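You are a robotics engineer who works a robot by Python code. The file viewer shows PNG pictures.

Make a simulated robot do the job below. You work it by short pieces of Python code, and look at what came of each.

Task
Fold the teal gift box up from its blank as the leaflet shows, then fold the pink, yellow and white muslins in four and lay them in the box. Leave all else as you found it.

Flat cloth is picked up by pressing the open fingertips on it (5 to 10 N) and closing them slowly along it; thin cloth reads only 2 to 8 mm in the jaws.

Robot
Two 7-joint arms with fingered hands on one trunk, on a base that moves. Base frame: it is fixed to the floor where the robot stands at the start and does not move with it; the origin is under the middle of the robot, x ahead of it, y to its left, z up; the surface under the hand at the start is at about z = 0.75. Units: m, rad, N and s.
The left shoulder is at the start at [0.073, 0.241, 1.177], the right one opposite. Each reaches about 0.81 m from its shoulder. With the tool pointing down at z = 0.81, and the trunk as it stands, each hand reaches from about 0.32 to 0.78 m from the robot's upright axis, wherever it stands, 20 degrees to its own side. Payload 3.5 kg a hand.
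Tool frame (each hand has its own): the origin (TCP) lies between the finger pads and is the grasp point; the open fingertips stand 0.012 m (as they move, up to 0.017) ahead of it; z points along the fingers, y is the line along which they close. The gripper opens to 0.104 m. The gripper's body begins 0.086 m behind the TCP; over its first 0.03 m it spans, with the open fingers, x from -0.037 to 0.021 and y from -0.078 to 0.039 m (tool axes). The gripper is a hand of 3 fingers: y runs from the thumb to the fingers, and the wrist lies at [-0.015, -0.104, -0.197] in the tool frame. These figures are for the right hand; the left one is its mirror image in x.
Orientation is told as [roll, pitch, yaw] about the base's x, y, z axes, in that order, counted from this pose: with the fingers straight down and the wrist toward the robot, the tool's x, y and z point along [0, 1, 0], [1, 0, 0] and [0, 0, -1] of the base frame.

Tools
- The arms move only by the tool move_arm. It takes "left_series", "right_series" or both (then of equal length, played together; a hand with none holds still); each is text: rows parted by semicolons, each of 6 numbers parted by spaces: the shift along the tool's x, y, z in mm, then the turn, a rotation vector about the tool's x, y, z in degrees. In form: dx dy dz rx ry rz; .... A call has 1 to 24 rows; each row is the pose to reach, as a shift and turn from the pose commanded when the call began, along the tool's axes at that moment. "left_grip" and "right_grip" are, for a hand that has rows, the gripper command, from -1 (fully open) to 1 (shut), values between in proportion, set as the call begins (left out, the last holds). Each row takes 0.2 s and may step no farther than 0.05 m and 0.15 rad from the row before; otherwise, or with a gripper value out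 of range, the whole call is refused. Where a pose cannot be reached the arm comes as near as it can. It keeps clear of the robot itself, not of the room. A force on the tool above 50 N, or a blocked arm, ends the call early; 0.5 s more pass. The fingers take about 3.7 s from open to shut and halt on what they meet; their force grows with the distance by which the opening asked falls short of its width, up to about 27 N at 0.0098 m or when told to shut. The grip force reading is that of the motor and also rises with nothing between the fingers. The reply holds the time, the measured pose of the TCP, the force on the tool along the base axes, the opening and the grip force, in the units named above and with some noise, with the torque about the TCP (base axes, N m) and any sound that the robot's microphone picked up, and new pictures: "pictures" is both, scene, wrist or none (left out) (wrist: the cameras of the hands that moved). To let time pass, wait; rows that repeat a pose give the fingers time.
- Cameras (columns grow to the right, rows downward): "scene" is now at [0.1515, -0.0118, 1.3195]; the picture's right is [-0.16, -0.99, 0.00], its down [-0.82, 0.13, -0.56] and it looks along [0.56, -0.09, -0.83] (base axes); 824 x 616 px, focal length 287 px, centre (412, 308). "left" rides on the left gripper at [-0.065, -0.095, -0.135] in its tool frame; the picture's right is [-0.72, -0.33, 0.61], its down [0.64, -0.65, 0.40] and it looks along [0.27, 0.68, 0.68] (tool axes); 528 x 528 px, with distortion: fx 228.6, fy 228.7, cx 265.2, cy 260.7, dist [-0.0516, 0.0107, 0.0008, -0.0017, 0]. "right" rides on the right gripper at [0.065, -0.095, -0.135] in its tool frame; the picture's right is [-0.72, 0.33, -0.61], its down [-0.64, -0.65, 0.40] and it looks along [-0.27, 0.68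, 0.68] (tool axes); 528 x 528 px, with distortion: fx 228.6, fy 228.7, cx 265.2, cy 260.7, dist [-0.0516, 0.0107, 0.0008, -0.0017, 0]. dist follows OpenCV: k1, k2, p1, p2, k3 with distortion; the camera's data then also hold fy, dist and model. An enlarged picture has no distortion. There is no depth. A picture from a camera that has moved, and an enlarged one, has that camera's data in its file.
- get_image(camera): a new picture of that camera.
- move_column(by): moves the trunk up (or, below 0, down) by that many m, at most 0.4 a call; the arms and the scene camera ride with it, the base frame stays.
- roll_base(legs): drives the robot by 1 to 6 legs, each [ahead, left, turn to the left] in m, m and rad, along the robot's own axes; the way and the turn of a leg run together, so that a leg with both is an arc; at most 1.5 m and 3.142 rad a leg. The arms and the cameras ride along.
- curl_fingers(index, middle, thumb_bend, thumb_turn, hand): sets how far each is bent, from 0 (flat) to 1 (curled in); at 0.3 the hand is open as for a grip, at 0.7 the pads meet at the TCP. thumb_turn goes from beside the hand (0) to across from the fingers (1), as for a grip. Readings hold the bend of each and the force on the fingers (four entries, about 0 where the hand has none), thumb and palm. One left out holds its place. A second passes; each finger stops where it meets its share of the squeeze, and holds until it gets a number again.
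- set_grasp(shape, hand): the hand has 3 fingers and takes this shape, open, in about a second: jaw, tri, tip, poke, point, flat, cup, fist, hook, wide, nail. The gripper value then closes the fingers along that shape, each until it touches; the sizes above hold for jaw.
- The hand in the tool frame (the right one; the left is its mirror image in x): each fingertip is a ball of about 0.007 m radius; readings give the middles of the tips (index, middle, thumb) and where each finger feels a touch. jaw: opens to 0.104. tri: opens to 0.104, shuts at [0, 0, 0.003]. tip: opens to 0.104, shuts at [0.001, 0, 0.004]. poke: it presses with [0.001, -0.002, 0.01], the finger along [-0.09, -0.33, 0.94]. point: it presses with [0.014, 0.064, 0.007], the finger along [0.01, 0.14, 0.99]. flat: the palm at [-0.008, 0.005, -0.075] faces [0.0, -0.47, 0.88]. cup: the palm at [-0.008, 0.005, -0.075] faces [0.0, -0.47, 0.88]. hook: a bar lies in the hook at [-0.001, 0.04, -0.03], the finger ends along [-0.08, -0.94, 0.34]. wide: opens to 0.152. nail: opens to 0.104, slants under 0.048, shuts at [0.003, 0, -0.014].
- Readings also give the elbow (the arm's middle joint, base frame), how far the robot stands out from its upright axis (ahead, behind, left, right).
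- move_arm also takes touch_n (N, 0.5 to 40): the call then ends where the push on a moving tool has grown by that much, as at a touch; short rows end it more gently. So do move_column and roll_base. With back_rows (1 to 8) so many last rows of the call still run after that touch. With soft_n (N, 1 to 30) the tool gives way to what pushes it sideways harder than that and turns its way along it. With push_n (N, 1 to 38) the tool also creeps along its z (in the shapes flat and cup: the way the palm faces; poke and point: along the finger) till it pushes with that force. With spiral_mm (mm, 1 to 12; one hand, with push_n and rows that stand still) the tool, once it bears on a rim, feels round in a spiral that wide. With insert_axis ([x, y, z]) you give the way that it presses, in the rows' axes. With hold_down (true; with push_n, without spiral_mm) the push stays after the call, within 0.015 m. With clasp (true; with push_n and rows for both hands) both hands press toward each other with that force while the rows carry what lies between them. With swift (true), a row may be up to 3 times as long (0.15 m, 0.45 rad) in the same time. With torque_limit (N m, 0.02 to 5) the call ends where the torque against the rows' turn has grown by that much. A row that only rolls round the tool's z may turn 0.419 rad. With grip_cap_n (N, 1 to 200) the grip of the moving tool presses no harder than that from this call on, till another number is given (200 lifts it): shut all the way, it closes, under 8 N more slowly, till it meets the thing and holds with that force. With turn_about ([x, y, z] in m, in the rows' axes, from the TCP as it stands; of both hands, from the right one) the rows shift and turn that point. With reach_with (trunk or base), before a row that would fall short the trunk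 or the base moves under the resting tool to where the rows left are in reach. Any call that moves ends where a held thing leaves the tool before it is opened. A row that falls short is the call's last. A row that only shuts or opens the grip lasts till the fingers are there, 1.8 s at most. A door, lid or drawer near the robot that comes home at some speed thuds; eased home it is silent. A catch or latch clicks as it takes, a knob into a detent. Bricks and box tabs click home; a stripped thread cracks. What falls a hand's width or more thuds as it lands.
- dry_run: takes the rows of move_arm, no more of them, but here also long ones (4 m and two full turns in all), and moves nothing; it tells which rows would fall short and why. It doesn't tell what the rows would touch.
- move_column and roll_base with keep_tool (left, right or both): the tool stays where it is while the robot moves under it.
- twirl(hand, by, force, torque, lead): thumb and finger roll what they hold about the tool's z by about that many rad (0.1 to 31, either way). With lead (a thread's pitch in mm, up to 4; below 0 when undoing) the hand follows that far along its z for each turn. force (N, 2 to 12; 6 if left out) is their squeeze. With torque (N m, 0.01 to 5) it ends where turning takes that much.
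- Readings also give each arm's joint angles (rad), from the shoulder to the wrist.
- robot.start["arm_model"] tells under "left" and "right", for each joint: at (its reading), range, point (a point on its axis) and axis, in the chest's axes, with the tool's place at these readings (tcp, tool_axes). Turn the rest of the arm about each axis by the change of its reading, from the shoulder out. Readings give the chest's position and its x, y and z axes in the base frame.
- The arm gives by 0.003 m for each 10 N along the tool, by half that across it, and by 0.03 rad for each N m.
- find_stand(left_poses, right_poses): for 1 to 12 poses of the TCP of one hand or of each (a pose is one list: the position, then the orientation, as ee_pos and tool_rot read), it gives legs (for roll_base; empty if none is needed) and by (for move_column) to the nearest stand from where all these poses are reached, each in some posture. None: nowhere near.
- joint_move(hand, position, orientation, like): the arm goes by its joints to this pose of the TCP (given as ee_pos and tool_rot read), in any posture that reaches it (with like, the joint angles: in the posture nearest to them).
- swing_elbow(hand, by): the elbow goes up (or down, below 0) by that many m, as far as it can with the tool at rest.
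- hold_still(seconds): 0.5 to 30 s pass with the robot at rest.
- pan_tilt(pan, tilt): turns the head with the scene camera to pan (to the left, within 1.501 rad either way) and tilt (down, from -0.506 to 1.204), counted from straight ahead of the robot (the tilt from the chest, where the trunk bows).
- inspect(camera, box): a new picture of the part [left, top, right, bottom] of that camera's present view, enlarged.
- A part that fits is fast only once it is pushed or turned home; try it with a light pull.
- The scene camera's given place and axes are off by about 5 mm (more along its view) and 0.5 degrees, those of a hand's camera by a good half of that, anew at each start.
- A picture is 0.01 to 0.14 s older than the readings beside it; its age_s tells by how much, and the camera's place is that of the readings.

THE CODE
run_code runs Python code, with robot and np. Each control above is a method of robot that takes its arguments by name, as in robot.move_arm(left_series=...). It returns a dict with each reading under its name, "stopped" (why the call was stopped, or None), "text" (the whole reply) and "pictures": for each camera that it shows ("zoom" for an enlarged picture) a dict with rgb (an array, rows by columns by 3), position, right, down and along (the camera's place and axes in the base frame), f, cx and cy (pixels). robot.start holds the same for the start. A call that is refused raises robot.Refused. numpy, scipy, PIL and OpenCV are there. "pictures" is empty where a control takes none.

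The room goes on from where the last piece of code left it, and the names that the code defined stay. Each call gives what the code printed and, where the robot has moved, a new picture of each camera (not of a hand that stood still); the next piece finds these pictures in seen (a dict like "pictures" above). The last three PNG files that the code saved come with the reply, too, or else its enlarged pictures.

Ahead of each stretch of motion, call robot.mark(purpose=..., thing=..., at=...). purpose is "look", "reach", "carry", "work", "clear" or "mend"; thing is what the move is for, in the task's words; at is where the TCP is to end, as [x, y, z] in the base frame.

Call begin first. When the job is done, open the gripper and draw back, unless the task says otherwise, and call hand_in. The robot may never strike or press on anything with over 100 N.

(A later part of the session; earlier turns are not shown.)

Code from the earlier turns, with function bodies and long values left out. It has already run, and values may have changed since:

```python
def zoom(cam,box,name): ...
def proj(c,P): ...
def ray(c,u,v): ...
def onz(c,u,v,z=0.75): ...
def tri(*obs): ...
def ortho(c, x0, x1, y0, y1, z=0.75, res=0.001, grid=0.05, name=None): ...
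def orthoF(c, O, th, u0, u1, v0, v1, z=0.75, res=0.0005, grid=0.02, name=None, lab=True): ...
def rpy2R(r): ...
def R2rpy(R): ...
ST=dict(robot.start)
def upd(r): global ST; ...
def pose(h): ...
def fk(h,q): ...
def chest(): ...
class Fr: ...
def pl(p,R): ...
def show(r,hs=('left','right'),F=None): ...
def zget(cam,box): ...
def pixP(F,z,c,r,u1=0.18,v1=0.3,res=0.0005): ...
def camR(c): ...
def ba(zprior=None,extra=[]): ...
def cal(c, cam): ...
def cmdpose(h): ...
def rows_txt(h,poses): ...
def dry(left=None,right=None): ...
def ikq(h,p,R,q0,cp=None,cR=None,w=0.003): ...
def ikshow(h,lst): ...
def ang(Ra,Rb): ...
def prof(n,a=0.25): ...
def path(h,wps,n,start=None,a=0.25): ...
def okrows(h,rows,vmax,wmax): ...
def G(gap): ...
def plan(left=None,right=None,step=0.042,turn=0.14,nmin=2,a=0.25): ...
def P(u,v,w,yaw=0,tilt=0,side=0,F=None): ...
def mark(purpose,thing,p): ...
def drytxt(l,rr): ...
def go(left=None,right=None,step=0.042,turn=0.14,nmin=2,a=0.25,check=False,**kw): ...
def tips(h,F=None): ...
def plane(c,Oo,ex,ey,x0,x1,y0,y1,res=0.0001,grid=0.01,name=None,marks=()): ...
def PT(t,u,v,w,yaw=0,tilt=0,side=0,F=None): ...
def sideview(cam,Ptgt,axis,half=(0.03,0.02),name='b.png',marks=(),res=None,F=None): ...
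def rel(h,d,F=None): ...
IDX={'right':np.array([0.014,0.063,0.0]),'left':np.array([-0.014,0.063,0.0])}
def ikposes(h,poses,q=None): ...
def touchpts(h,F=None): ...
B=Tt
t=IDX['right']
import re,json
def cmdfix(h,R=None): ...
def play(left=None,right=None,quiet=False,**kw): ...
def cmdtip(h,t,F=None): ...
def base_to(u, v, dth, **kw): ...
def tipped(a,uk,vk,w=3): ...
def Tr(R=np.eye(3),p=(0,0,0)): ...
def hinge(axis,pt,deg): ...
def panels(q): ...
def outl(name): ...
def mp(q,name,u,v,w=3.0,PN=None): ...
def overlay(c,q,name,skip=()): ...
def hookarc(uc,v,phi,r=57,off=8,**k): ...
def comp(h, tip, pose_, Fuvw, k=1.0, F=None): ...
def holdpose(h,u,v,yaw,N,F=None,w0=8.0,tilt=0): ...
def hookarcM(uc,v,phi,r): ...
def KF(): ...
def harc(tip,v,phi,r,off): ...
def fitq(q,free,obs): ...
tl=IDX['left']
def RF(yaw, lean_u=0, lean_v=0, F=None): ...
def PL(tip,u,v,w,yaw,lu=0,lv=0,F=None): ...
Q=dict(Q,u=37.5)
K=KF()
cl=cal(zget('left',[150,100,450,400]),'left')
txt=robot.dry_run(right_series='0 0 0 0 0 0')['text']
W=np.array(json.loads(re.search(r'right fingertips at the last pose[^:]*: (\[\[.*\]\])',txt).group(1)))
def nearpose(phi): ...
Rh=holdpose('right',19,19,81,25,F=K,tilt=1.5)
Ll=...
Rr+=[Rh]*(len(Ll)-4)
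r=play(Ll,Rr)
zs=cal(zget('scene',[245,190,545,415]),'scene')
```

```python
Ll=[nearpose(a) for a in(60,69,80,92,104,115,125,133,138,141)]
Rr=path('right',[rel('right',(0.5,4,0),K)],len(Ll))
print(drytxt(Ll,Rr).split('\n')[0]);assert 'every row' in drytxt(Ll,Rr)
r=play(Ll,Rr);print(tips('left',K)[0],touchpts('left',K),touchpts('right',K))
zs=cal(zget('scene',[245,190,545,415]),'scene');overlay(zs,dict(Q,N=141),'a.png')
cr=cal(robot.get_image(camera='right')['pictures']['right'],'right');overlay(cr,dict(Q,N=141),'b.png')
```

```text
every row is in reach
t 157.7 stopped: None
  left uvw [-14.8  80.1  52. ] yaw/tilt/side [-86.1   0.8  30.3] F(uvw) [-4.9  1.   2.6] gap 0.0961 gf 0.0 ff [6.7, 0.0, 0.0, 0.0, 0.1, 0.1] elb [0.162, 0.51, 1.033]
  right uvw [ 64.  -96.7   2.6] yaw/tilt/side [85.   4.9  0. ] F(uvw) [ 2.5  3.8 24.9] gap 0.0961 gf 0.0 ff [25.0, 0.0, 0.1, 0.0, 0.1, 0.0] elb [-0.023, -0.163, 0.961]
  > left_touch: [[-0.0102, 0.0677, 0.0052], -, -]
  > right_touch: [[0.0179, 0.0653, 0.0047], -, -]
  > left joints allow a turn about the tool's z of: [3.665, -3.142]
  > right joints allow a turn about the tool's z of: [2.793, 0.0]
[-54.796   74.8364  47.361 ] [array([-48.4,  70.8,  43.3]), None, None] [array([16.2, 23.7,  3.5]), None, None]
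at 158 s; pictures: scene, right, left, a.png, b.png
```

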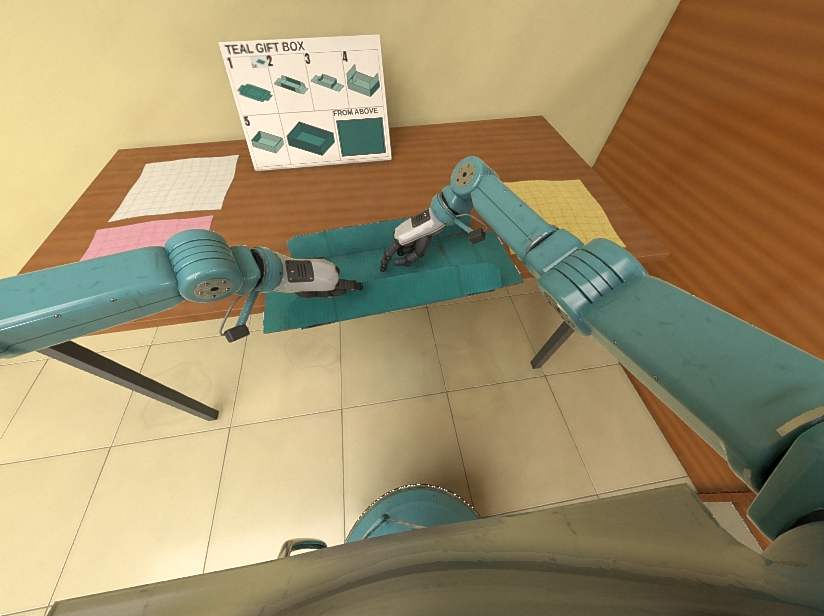

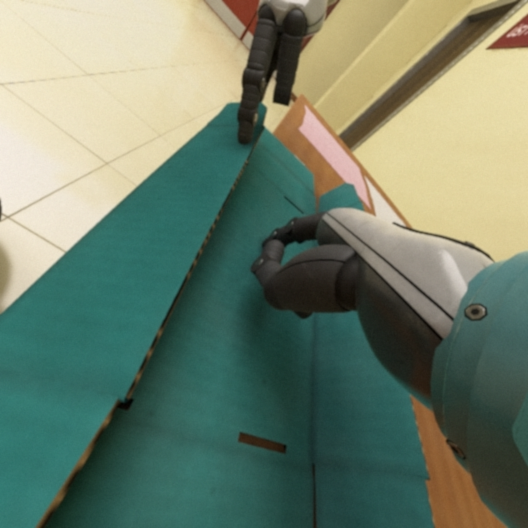

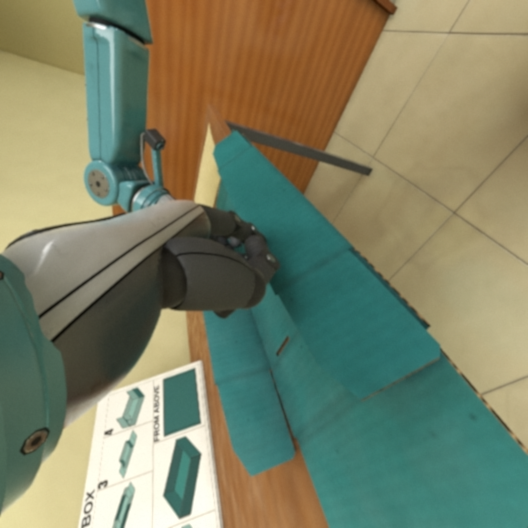

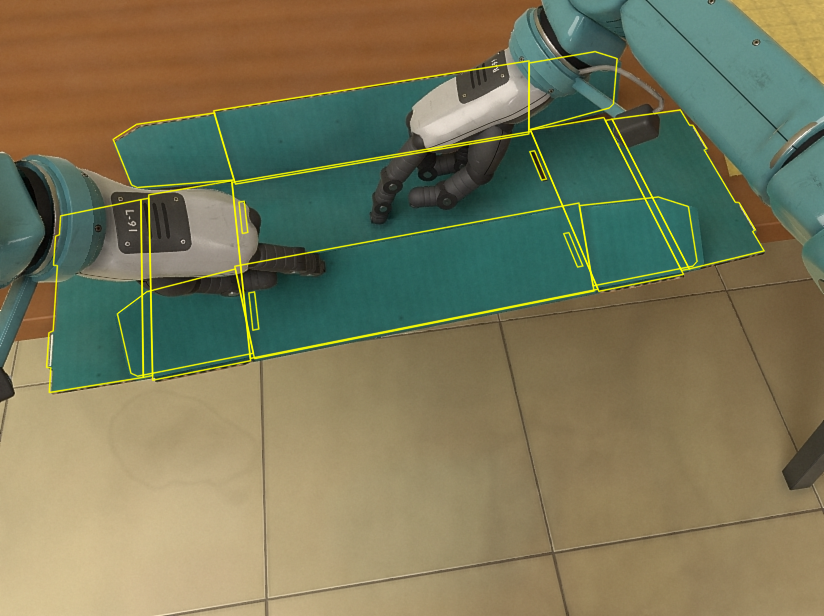

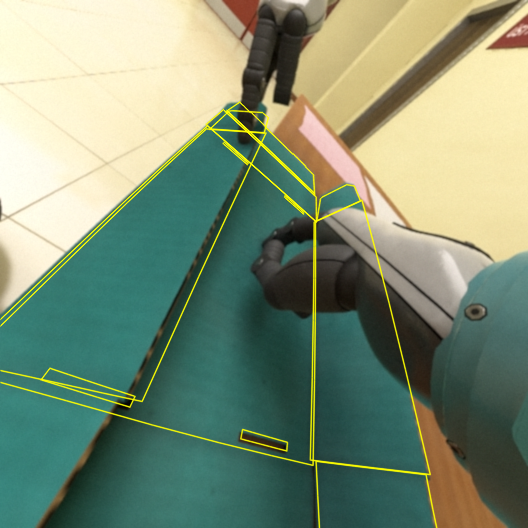

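```python
Ll=[nearpose(a) for a in(145,149,150,146,136,122,106,90,77)]
last=Ll[-1]
Ll+=path('left',[PL(tl,-136,110,46,-80,25,F=K),PL(tl,-138,190,44,-60,12,F=K)],9,start=last)
print(okrows('left',Ll,0.045,0.145),drytxt(Ll,None).split('\n')[0]);assert 'every row' in drytxt(Ll,None)
r=play(left=Ll[:3],quiet=True);show(r,['left']);print(touchpts('left',K))
mark('reach','near left ear of the teal gift box',Ll[-1])
r=play(left=Ll[3:]);print(tips('left',K)[0],touchpts('left',K),touchpts('right',K))
zs=cal(zget('scene',[245,190,545,415]),'scene');overlay(zs,dict(Q,N=72,NL=-5,NR=-5),'a.png')
cr=cal(robot.get_image(camera='right')['pictures']['right'],'right');overlay(cr,dict(Q,N=72,NL=-5,NR=-5),'b.png')
```

```text
True every row is in reach
t 158.8 stopped: None
  left uvw [-10.7  79.6  49.2] yaw/tilt/side [-86.4   1.9  28.5] F(uvw) [-8.8  4.8 10.8] gap 0.0 gf 0.0 ff [14.3, 0.0, 0.0, 0.0, 0.1, 0.0] elb [0.164, 0.507, 1.034]
  > left_touch: [[-0.0122, 0.0675, 0.0052], -, -]
  > right_touch: [[0.0173, 0.0664, 0.0047], -, -]
  > left joints allow a turn about the tool's z of: [3.491, -3.142]
[array([-46.8,  70.1,  41. ]), None, None]
t 162.8 stopped: None
  left uvw [-141.4  184.8   40.8] yaw/tilt/side [-56.3   5.9  10.4] F(uvw) [ 0.3 -0.3 -0.8] gap 0.0961 gf 0.0 ff [0.0, 0.0, 0.0, 0.1, 0.1, 0.0] elb [0.067, 0.634, 1.044]
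  > right_touch: [[0.0173, 0.0654, 0.0047], -, -]
  > left joints allow a turn about the tool's z of: [4.189, -0.698]
[-140.9176  192.8327   45.2462] [] [array([16.5, 22.6,  2.8]), None, None]
at 163 s; pictures: scene, left, a.png, b.png
```

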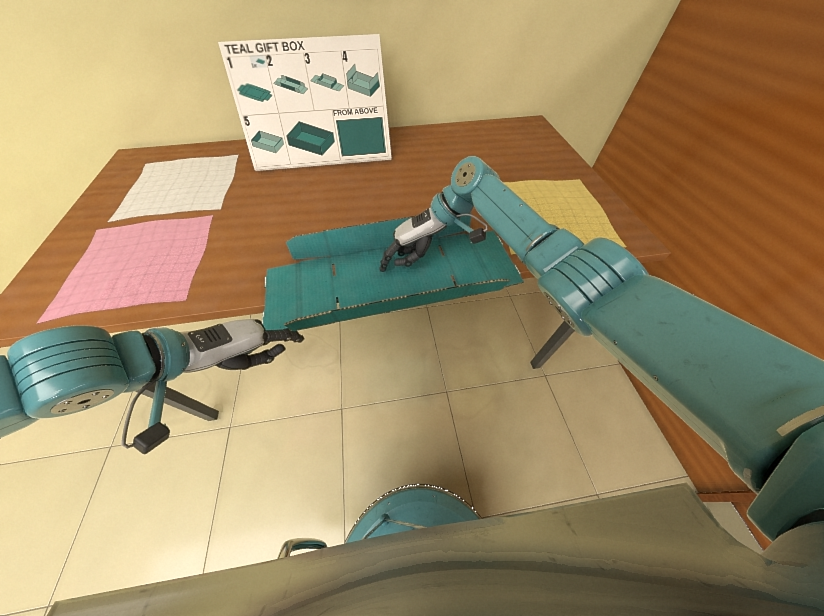

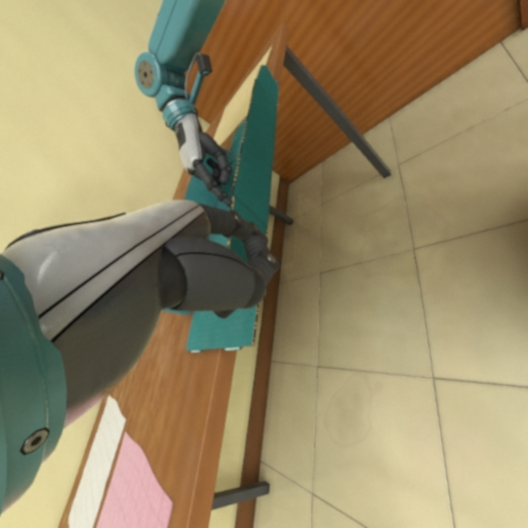

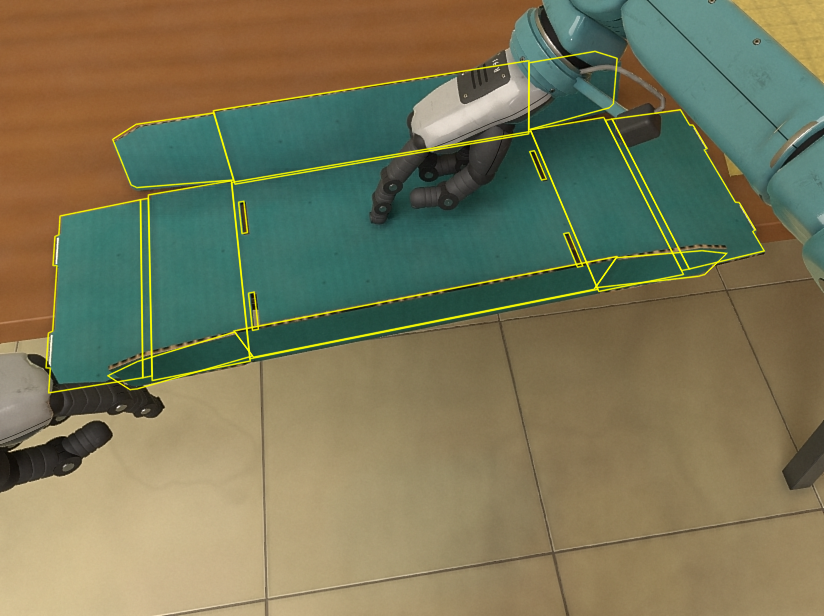

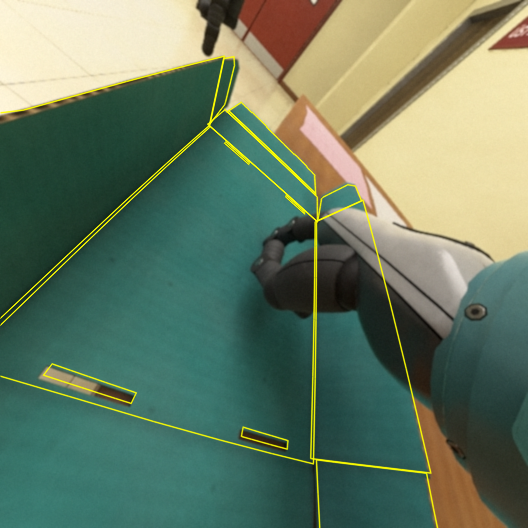

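```python
Q=dict(Q,N=72,NL=-2,NR=-2)
def earpose(h,su,sv,psi,yaw,phi0,rho=60,r=None,off=8.0,dz=0):
    ps=np.radians(psi);phi=np.radians(phi0+4+7*np.cos(ps))
    if r is None: r=44+5*np.clip((psi-90)/50,0,1)
    d=np.array([su*np.cos(phi),0,np.sin(phi)]);n=np.array([-su*np.sin(phi),0,np.cos(phi)]);a=np.array([0,sv,0.])
    e=np.cos(ps)*a+np.sin(ps)*n;m=-np.sin(ps)*a+np.cos(ps)*n
    b=np.array([su*91,sv*129,1.5+dz])+r*d+rho*e-off*m
    return PT(IDX[h],*b,yaw,-7,0,F=K)
psis=[-12,0,14,30,47,64,81,98,114,128,140,149,154]
Ll=[earpose('left',-1,1,a,-65,72) for a in psis]
pre=path('left',[Ll[0]],4)
Ll=pre+Ll[1:]
for p in Ll: print((K.inv(p[0]+p[1]@tl)*1000).round(0),end=' ')
print(okrows('left',Ll,0.045,0.145),drytxt(Ll,None).split('\n')[0]);assert 'every row' in drytxt(Ll,None)
mark('work','near left ear of the teal gift box',Ll[-1])
r=play(left=Ll);print(tips('left',K)[0],touchpts('left',K),touchpts('right',K))
q=dict(Q,NL=152,N=70)
zs=cal(zget('scene',[245,190,545,415]),'scene');overlay(zs,q,'a.png')
cr=cal(zget('right',[120,0,360,240]),'right');overlay(cr,q,'b.png')
```

```text
[-134.  189.   44.] [-127.  188.   43.] [-120.  187.   43.] [-117.  186.   43.] [-104.  189.   44.] [-90. 189.  46.] [-74. 185.  48.] [-60. 176.  51.] [-50. 162.  54.] [-44. 146.  57.] [-44. 129.  60.] [-49. 112.  63.] [-56.  98.  63.] [-65.  88.  63.] [-72.  82.  60.] [-77.  79.  59.] True every row is in reach
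t 166.5 stopped: None
  left uvw [-65.8  80.2  67.6] yaw/tilt/side [-60.3  -7.    0.2] F(uvw) [1.1 0.6 0.2] gap 0.0 gf 0.1 ff [0.6, 0.1, 0.0, 0.0, 0.0, 0.1] elb [0.171, 0.488, 1.037]
  > left_touch: [[-0.0189, 0.0679, 0.0049], -, -]
  > right_touch: [[0.0158, 0.0672, 0.0052], -, -]
  > left joints allow a turn about the tool's z of: [2.793, -2.793]
[-78.3249  80.8879  60.0648] [array([-81. ,  74.2,  54.4]), None, None] [array([17.9, 24. ,  2.4]), None, None]
at 167 s; pictures: scene, left, a.png, b.png
```

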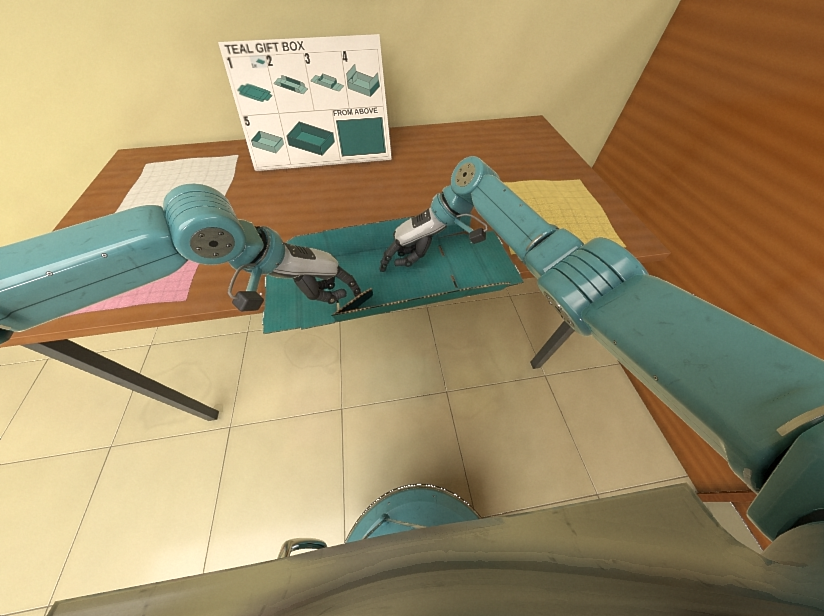

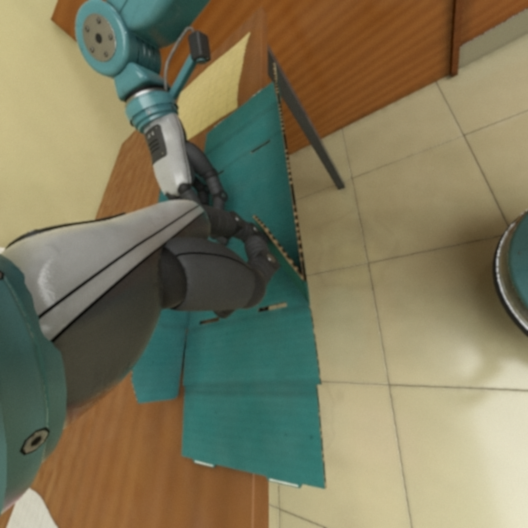

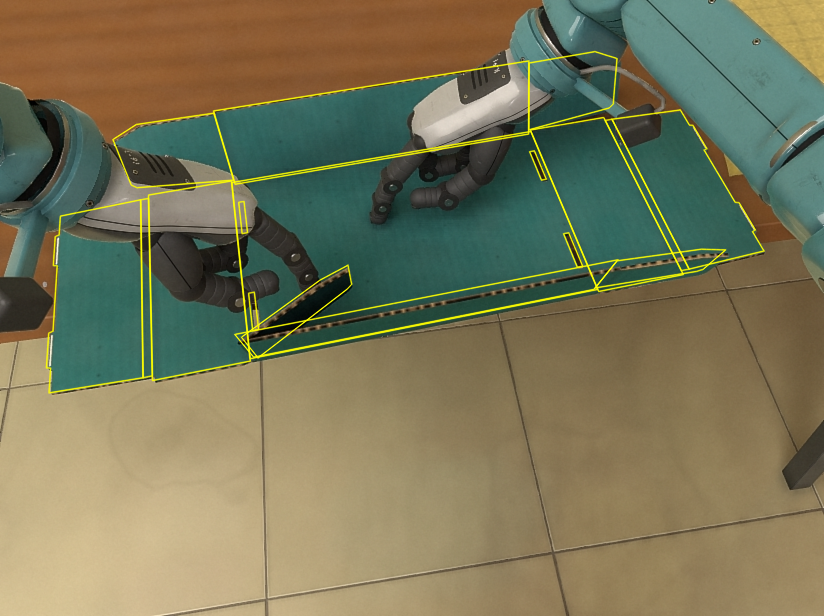

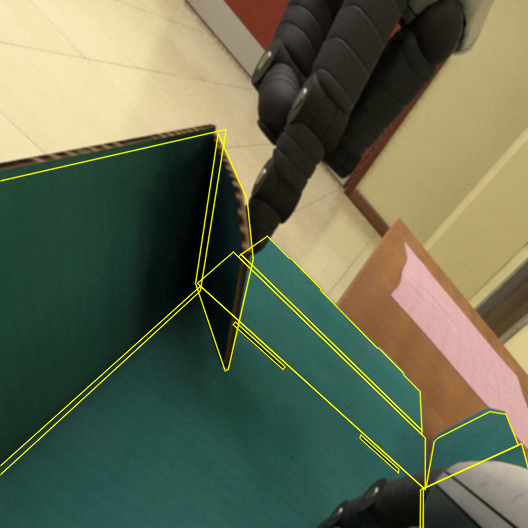

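```python
Ll=[earpose('left',-1,1,a,-65,p0) for a,p0 in((161,70),(168,68),(172,67),(166,68),(150,70),(130,72),(108,72),(86,72),(68,72))]
Ll+=path('left',[PT(tl,-45,180,80,-55,-5,0,F=K),PT(tl,70,215,88,-38,0,0,F=K),PT(tl,142,200,66,-30,0,0,F=K),PT(tl,146,190,43,-30,0,0,F=K)],13,start=Ll[-1])
print(okrows('left',Ll,0.045,0.145),drytxt(Ll,None).split('\n')[0]);assert 'every row' in drytxt(Ll,None)
r=play(left=Ll[:3]);print(touchpts('left',K))
cr=cal(zget('right',[120,0,360,240]),'right');overlay(cr,dict(Q,NL=165,N=65),'c.png')
mark('reach','far left ear of the teal gift box',Ll[-1])
r=play(left=Ll[3:]);print(tips('left',K)[0],touchpts('left',K),touchpts('right',K))
q=dict(Q,NL=82,N=70)
zs=cal(zget('scene',[245,190,545,415]),'scene');overlay(zs,q,'a.png')
cr=cal(zget('right',[120,0,400,280]),'right');overlay(cr,q,'b.png')
```

```text
True every row is in reach
t 167.6 stopped: None
  left uvw [-86.   71.2  61.1] yaw/tilt/side [-60.2  -7.1   0.2] F(uvw) [ 1.  -0.1  0.5] gap 0.0961 gf 0.1 ff [0.6, 0.1, 0.0, 0.0, 0.0, 0.0] elb [0.169, 0.489, 1.032]
  > left_touch: [[-0.0196, 0.0621, 0.0035], -, -]
  > right_touch: [[0.0164, 0.0654, 0.0051], -, -]
  > left joints allow a turn about the tool's z of: [2.967, -2.793]
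[array([-104.7,   71.6,   49.9]), None, None]
t 172.0 stopped: None
  left uvw [115.  186.5  43.7] yaw/tilt/side [-25.8  -0.1  -0. ] F(uvw) [ 0.   0.2 -0.4] gap 0.0961 gf 0.1 ff [0.1, 0.0, 0.1, 0.0, 0.1, 0.0] elb [0.177, 0.457, 1.026]
  > right_touch: [[0.0169, 0.0669, 0.0051], -, -]
  > left joints allow a turn about the tool's z of: [0.698, -1.745]
[142.1535 190.9686  43.1768] [] [array([17.2, 23.7,  2.4]), None, None]
at 172 s; pictures: scene, right, left, c.png, a.png, b.png
```

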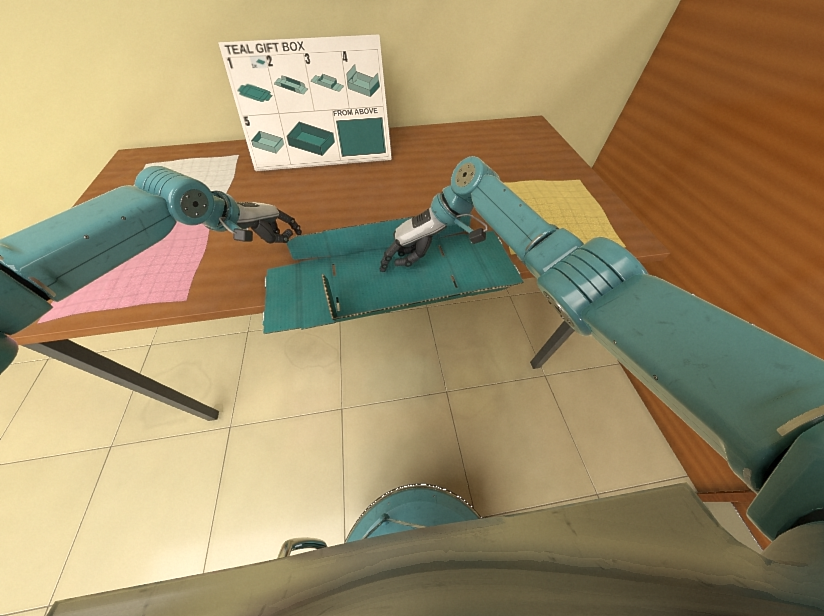

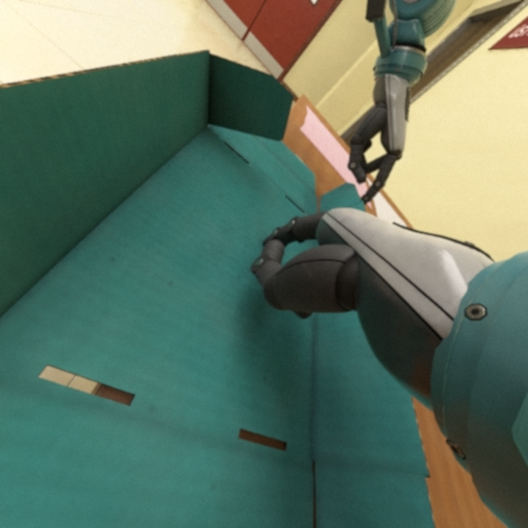

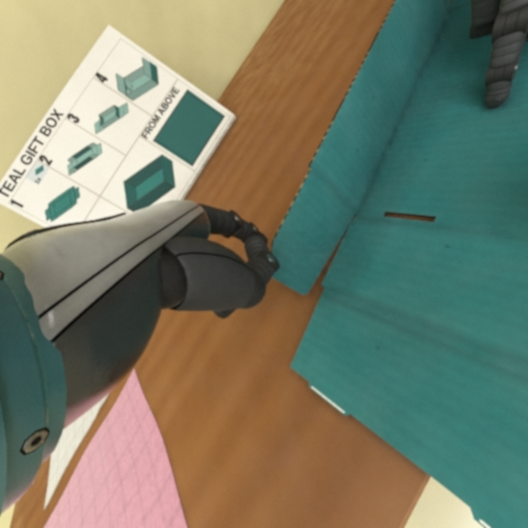

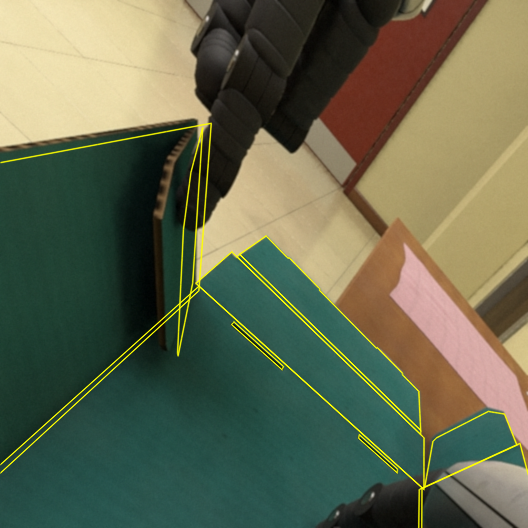

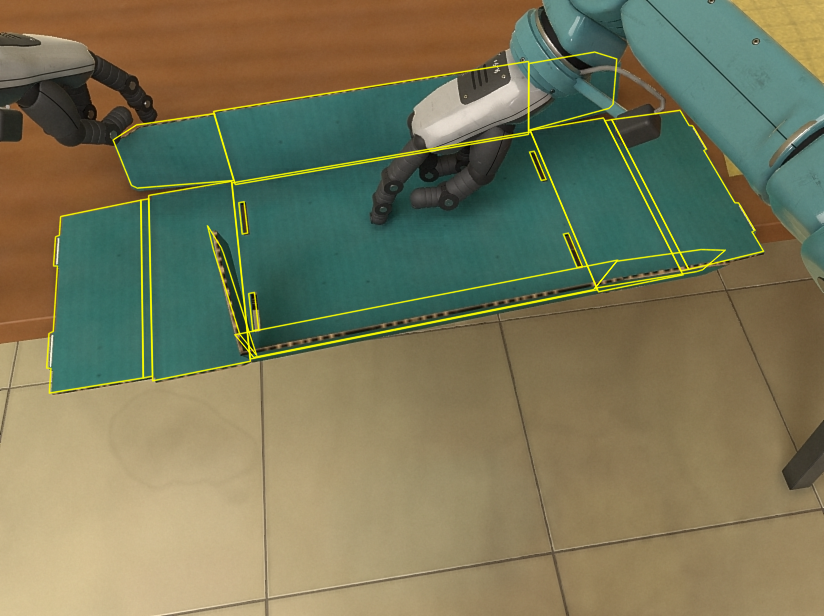

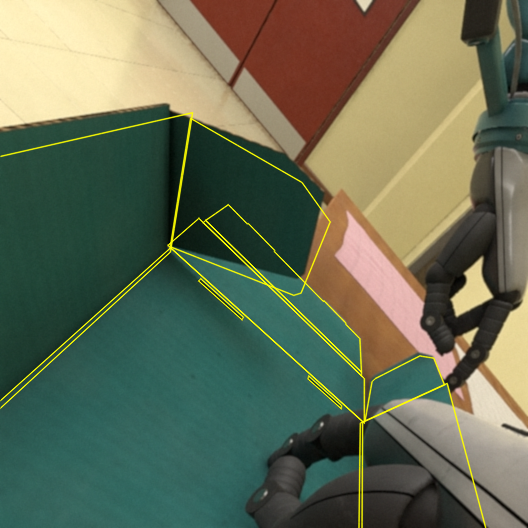

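```python
Q=dict(Q,NL=83,N=60,NR=-2)
psis=[(-18,73),(-5,74),(10,76),(27,77),(45,77),(63,77),(81,77),(99,77),(116,77),(132,76),(146,75),(157,74),(165,73),(169,73)]
Ll=[earpose('left',1,1,a,-30,p0) for a,p0 in psis]
Ll=path('left',[Ll[0]],2)+Ll[1:]
for p in Ll: print((K.inv(p[0]+p[1]@tl)*1000).round(0),end=' ')
print(okrows('left',Ll,0.045,0.145),drytxt(Ll,None).split('\n')[0]);assert 'every row' in drytxt(Ll,None)
mark('work','far left ear of the teal gift box',Ll[-1])
r=play(left=Ll);print(tips('left',K)[0],touchpts('left',K),touchpts('right',K))
q=dict(Q,FL=165,F=68)
zs=cal(zget('scene',[245,190,545,415]),'scene');overlay(zs,q,'a.png')
cl=cal(robot.get_image(camera='left')['pictures']['left'],'left');overlay(cl,q,'b.png')
```

```text
[134. 187.  43.] [122. 184.  42.] [108. 188.  44.] [ 91. 189.  46.] [ 73. 186.  46.] [ 57. 177.  48.] [ 46. 163.  50.] [ 40. 146.  53.] [ 39. 128.  56.] [ 45. 110.  59.] [55. 95. 61.] [67. 84. 60.] [77. 77. 58.] [86. 73. 55.] [90. 72. 54.] True every row is in reach
t 175.4 stopped: None
  left uvw [68.4 63.5 63. ] yaw/tilt/side [-25.5  -6.8  -0.1] F(uvw) [-0.7 -0.6  0.2] gap 0.0961 gf 0.0 ff [0.5, 0.1, 0.0, 0.0, 0.1, 0.0] elb [0.187, 0.395, 1.039]
  > left_touch: [[-0.0096, 0.0688, 0.0053], -, -]
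  > right_touch: [[0.0163, 0.0666, 0.0049], -, -]
  > left joints allow a turn about the tool's z of: [1.047, -1.571]
[86.3327 72.7346 56.4851] [array([93.9, 73.3, 49.6]), None, None] [array([17.7, 23.6,  2.8]), None, None]
at 176 s; pictures: scene, left, a.png, b.png
```

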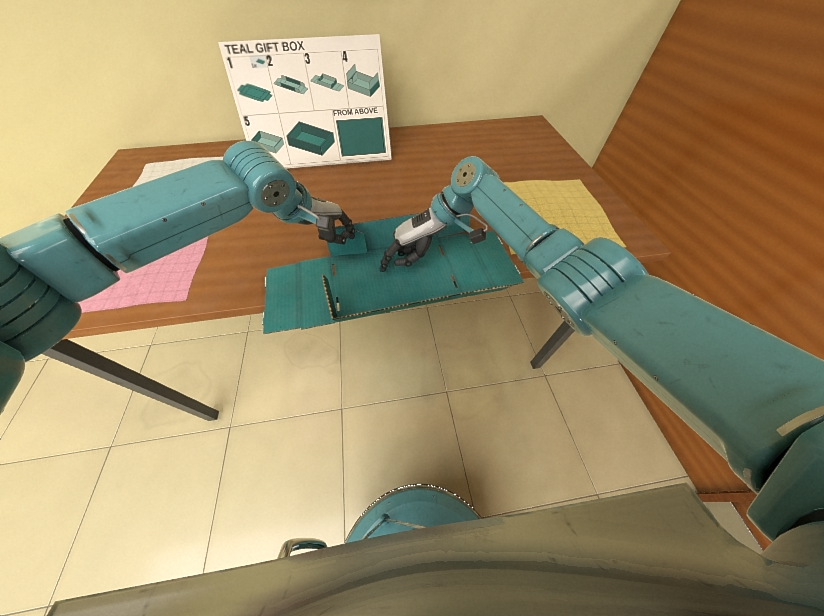

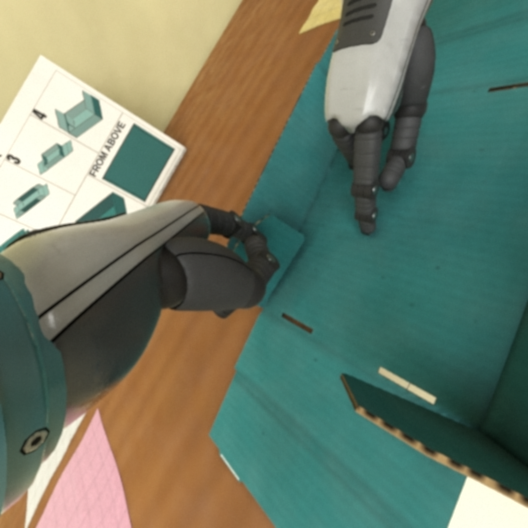

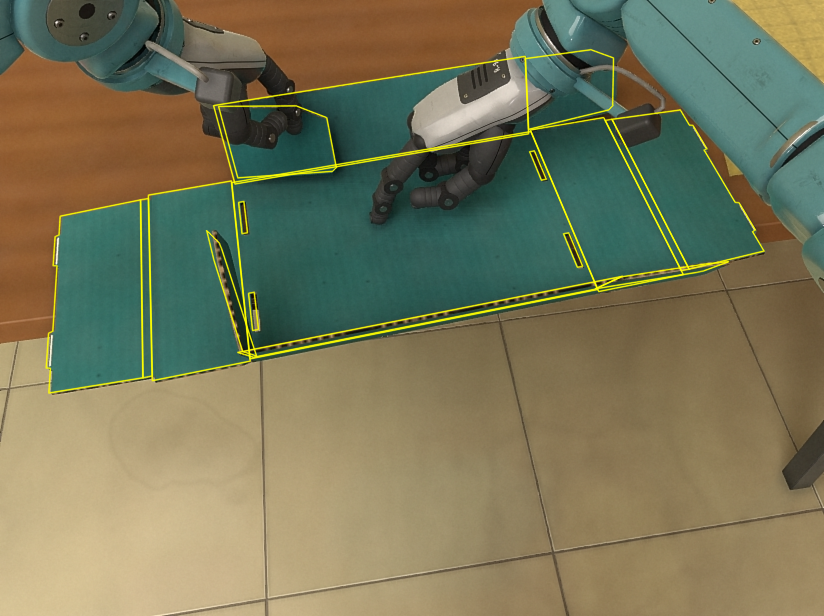

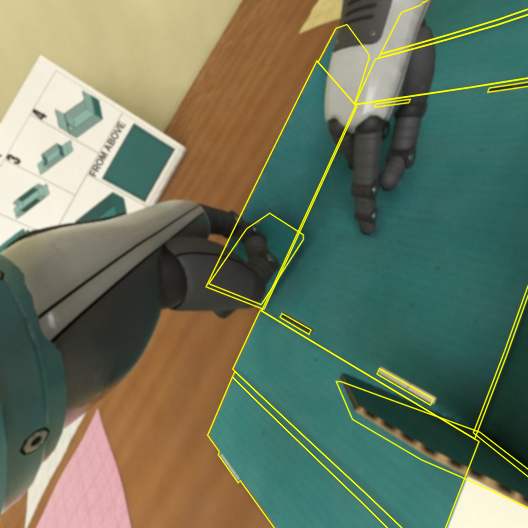

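```python
Ll=[earpose('left',1,1,a,-30-dy,74,dz=dz) for a,dz,dy in((165,0,0),(156,2,1),(146,7,3),(137,15,6),(130,25,9),(126,34,12))]
Ll+=path('left',[PT(tl,30,70,92,-55,-4,0,F=K),PT(tl,9,14,40,-70,-3,0,F=K),PT(tl,8,8,13,-70,-3,0,F=K)],14,start=Ll[-1])
c0=cmdpose('right')
Rr=path('right',[PT(t,18,22,9,81,1.5,F=K)],6,a=0.1)+[PT(t,18,22,13,81,1.5,F=K)]
Rr+=path('right',[PT(t,22,5,45,76,0,F=K),PT(t,70,-110,92,52,-3,F=K),PT(t,135,-185,82,33,-6,F=K),earpose('right',1,-1,-24,30,68)],13,start=Rr[-1])
print(okrows('left',Ll,0.048,0.145),okrows('right',Rr,0.048,0.145),drytxt(Ll,Rr).split('\n')[0]);assert 'every row' in drytxt(Ll,Rr)
mark('reach','far right ear of the teal gift box',Rr[-1])
r=play(Ll,Rr)
mark('work','hold down the floor of the teal gift box',PT(tl,8,8,8,-70,F=K))
Ll=[PT(tl,8,8,w,-70,-3,0,F=K) for w in(10,8,6.5)]+path('left',[holdpose('left',8,8,-70,14,F=K,tilt=-3)],3,start=PT(tl,8,8,6.5,-70,-3,0,F=K))
r=play(left=Ll);print(touchpts('left',K),tips('right',K)[0])
q=dict(Q,FL=82,F=68,NL=86)
zs=cal(zget('scene',[245,190,545,415]),'scene');overlay(zs,q,'a.png')
cr=cal(robot.get_image(camera='right')['pictures']['right'],'right');overlay(cr,q,'b.png')
```

```text
True True every row is in reach
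t 180.7 stopped: None
  left uvw [29.7 18.2 17.1] yaw/tilt/side [-65.4  -2.7   0. ] F(uvw) [ 0.1  0.4 -0.6] gap 0.0 gf 0.1 ff [0.0, 0.0, 0.0, 0.0, 0.0, 0.1] elb [0.177, 0.388, 1.002]
  right uvw [ 136.7 -272.1   47.7] yaw/tilt/side [34.4 -7.1 -0.2] F(uvw) [0.7 0.5 0.3] gap 0.0 gf 0.0 ff [0.1, 0.0, 0.0, 0.1, 0.1, 0.0] elb [-0.043, -0.224, 0.991]
  > left joints allow a turn about the tool's z of: [0.698, -2.443]
  > right joints allow a turn about the tool's z of: [1.571, -0.175]
t 182.4 stopped: None
  left uvw [29.5 20.9  7.5] yaw/tilt/side [-65.3  -0.9  -0.1] F(uvw) [ 0.2  1.6 11.5] gap 0.0 gf 0.0 ff [12.0, 0.0, 0.0, 0.0, 0.1, 0.0] elb [0.175, 0.394, 0.997]
  > left_touch: [[-0.0158, 0.0685, 0.0036], -, -]
  > left joints allow a turn about the tool's z of: [0.698, -2.443]
[array([6.8, 6.4, 2.8]), None, None] [ 128.4918 -180.9105   39.8682]
at 182 s; pictures: scene, right, left, a.png, b.png
```

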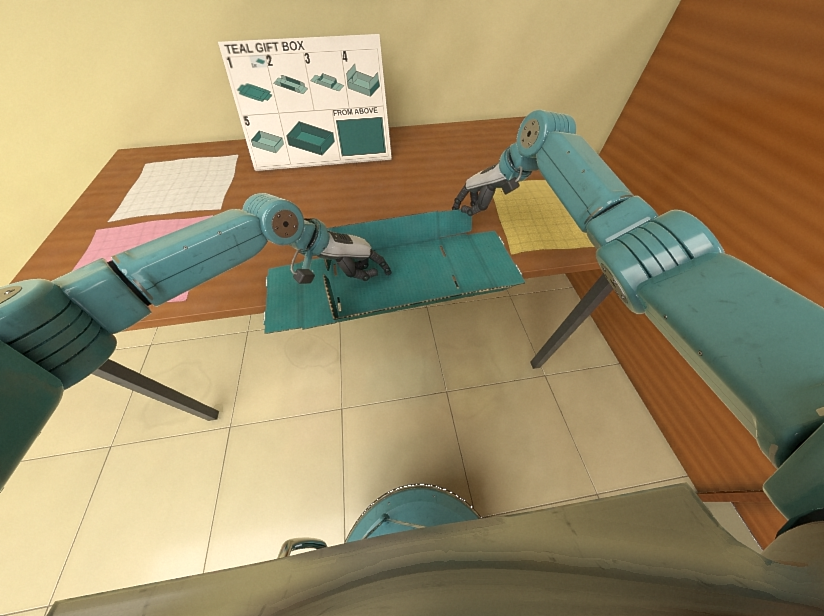

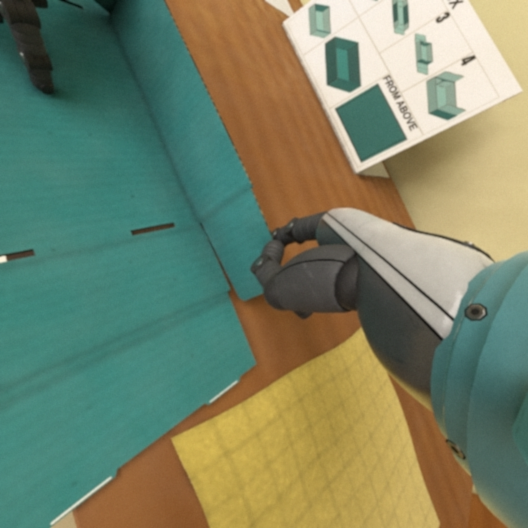

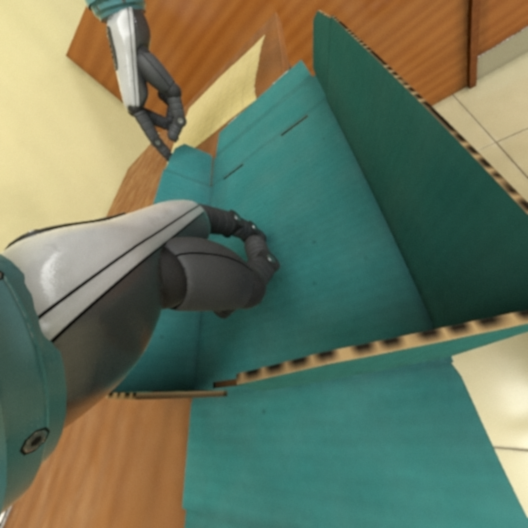

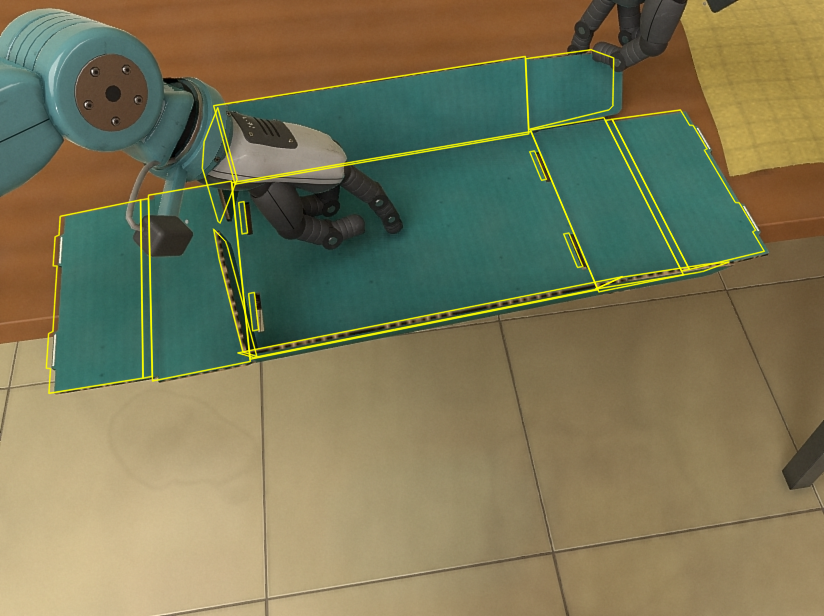

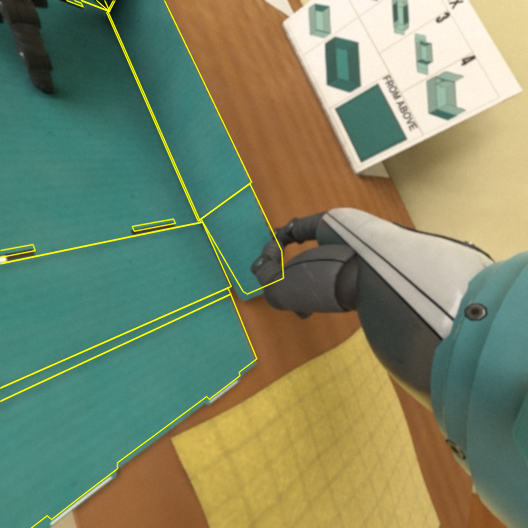

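```python
Q=dict(q,v=-58,u=37,FL=88,NL=88,FR=-5);K=KF()
psis=[(-14,67),(0,70),(15,73),(31,75),(48,76),(66,76),(84,76),(101,76),(117,76),(132,75),(144,74),(153,73),(158,73),(156,73)]
Rr=[earpose('right',1,-1,a,30,p0) for a,p0 in psis]
Rr+=[earpose('right',1,-1,a,30,73,dz=dz) for a,dz in((147,5),(138,14),(132,25),(130,35))]
print(okrows('right',Rr,0.045,0.145),drytxt(None,Rr).split('\n')[0]);assert 'every row' in drytxt(None,Rr)
mark('work','far right ear of the teal gift box',Rr[12])
r=play(right=Rr);print(tips('right',K)[0],touchpts('right',K),touchpts('left',K))
Rr=path('right',[PT(t,100,-70,92,28,-7,F=K),PT(t,134,-58,78,25,-7,F=K),PT(t,133,-55,54,25,-7,F=K),PT(t,101,-55,56,25,-7,F=K)],11)
print(drytxt(None,Rr).split('\n')[0]);assert 'every row' in drytxt(None,Rr)
mark('work','far long wall of the teal gift box',Rr[-1])
r=play(right=Rr);print(tips('right',K)[0],touchpts('right',K),touchpts('left',K))
q=dict(Q,FR=80,F=88)
zs=cal(zget('scene',[245,190,545,415]),'scene');overlay(zs,q,'a.png')
cl=cal(robot.get_image(camera='left')['pictures']['left'],'left');overlay(cl,q,'b.png')
```

```text
True every row is in reach
t 187.3 stopped: None
  right uvw [  55.4 -196.5  106.1] yaw/tilt/side [34.4 -7.1 -0.2] F(uvw) [ 0.3  0.3 -0.1] gap 0.0961 gf 0.0 ff [0.0, 0.1, 0.1, 0.0, 0.1, 0.1] elb [-0.079, -0.244, 0.956]
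  > left_touch: [[-0.015, 0.0672, 0.0047], -, -]
  > right joints allow a turn about the tool's z of: [2.269, -1.047]
[ 53.5083 -96.7441  98.8237] [] [array([8.4, 8.3, 3.1]), None, None]
every row is in reach
t 190.0 stopped: None
  right uvw [  93.1 -147.3   64.6] yaw/tilt/side [29.4 -7.  -0.2] F(uvw) [1.8 1.1 0.6] gap 0.0 gf 0.1 ff [1.0, 0.1, 0.0, 0.0, 0.0, 0.0] elb [-0.045, -0.199, 0.956]
  > left_touch: [[-0.0149, 0.0667, 0.0059], -, -]
  > right_touch: [[0.0167, 0.0562, -0.0105], -, -]
  > right joints allow a turn about the tool's z of: [1.571, -0.698]
[100.1607 -55.4627  56.8079] [array([ 93.6, -54.2,  68.1]), None, None] [array([8.3, 8.7, 2. ]), None, None]
at 190 s; pictures: scene, right, left, a.png, b.png
```

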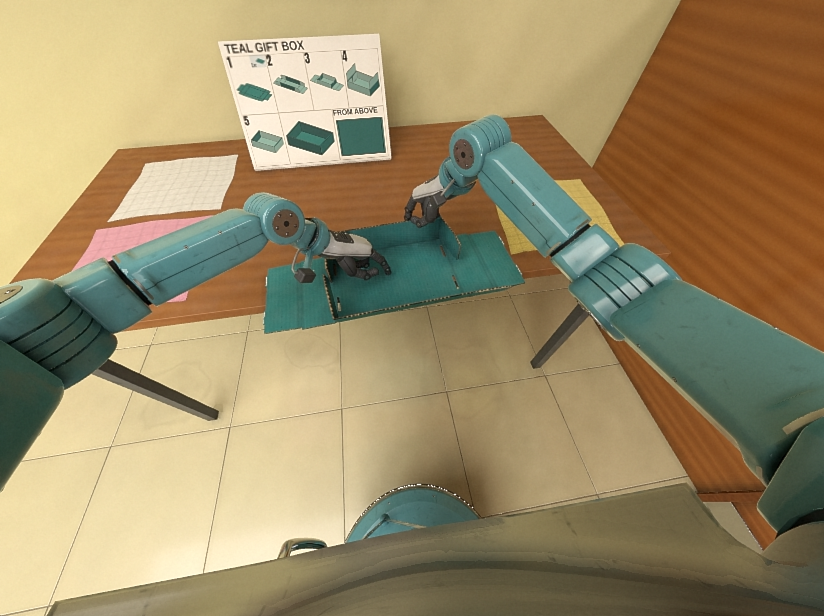

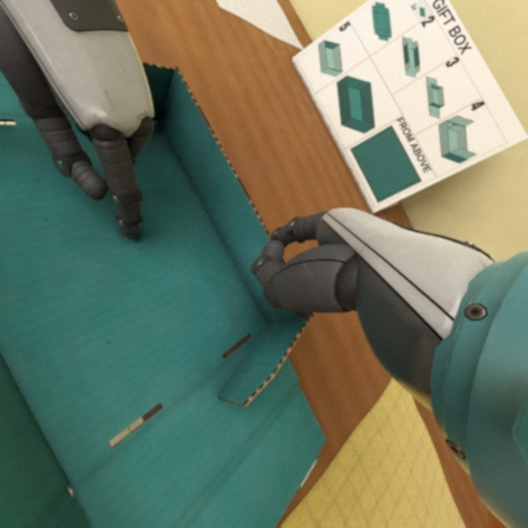

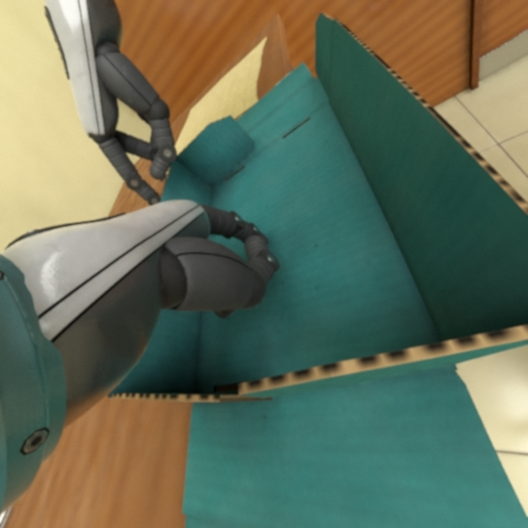

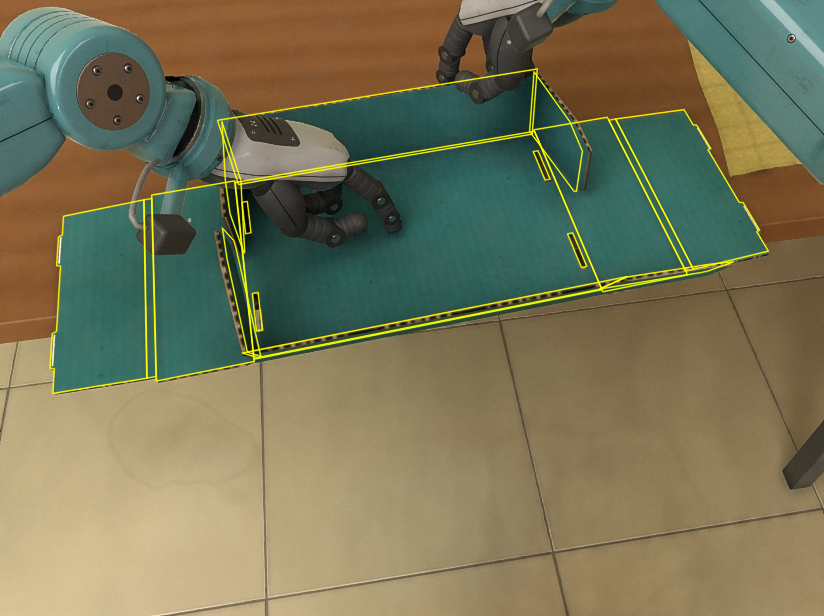

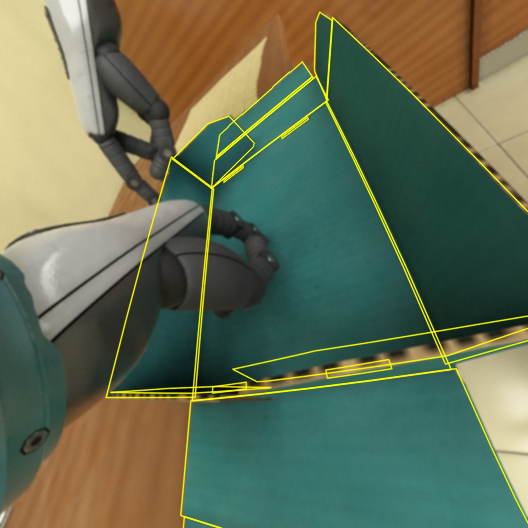

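```python
Q=dict(Q,FR=74,FL=84,NL=84,F=76,N=59)
Rr=[PT(t,u,-55,w,25,-7,F=K) for u,w in((105,56),(112,57),(120,60),(125,72))]
Rr+=path('right',[PT(t,110,-80,98,30,-7,F=K),PT(t,-40,-175,100,52,-7,F=K),PT(t,-150,-190,72,63,-7,F=K),earpose('right',-1,-1,-16,65,50)],15,start=Rr[-1])
print(okrows('right',Rr,0.048,0.145),drytxt(None,Rr).split('\n')[0]);assert 'every row' in drytxt(None,Rr)
mark('reach','near right ear of the teal gift box',Rr[-1])
r=play(right=Rr);print(tips('right',K)[0],touchpts('right',K),touchpts('left',K))
psis=[(-6,53),(2,60),(14,67),(30,71),(47,72),(65,72),(83,72),(100,72),(116,71),(131,70),(144,68),(154,67),(160,66),(158,66)]
Rr=[earpose('right',-1,-1,a,65,p0) for a,p0 in psis]
print(okrows('right',Rr,0.045,0.145),drytxt(None,Rr).split('\n')[0]);assert 'every row' in drytxt(None,Rr)
mark('work','near right ear of the teal gift box',Rr[-1])
r=play(right=Rr);print(tips('right',K)[0],touchpts('right',K),touchpts('left',K))
q=dict(Q,NR=156,N=61)
zs=cal(zget('scene',[245,190,545,415]),'scene');overlay(zs,q,'a.png')
cl=cal(robot.get_image(camera='left')['pictures']['left'],'left');overlay(cl,q,'b.png')
```

```text
True every row is in reach
t 194.5 stopped: None
  right uvw [ -91.9 -316.4   37.4] yaw/tilt/side [69.4 -7.2  0.1] F(uvw) [0.2 0.4 0.2] gap 0.0961 gf 0.1 ff [0.1, 0.1, 0.0, 0.0, 0.0, 0.0] elb [-0.242, -0.313, 0.935]
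  > left_touch: [[-0.0154, 0.0667, 0.0046], -, -]
  > right joints allow a turn about the tool's z of: [1.745, -2.618]
[-133.8477 -186.1325   29.2856] [] [array([7.9, 9. , 3.3]), None, None]
True every row is in reach
t 197.7 stopped: None
  right uvw [ -52.8 -204.8   67.6] yaw/tilt/side [69.3 -7.2  0.1] F(uvw) [0.9 0.3 0.3] gap 0.0961 gf 0.1 ff [0.5, 0.0, 0.0, 0.0, 0.1, 0.0] elb [-0.148, -0.273, 0.923]
  > left_touch: [[-0.0153, 0.0659, 0.0054], -, -]
  > right_touch: [[0.0184, 0.0654, 0.005], -, -]
  > right joints allow a turn about the tool's z of: [1.571, -2.618]
[-87.4617 -77.8455  59.551 ] [array([-90.4, -73.3,  54.5]), None, None] [array([7.4, 9.6, 2.6]), None, None]
at 198 s; pictures: scene, right, a.png, b.png
```

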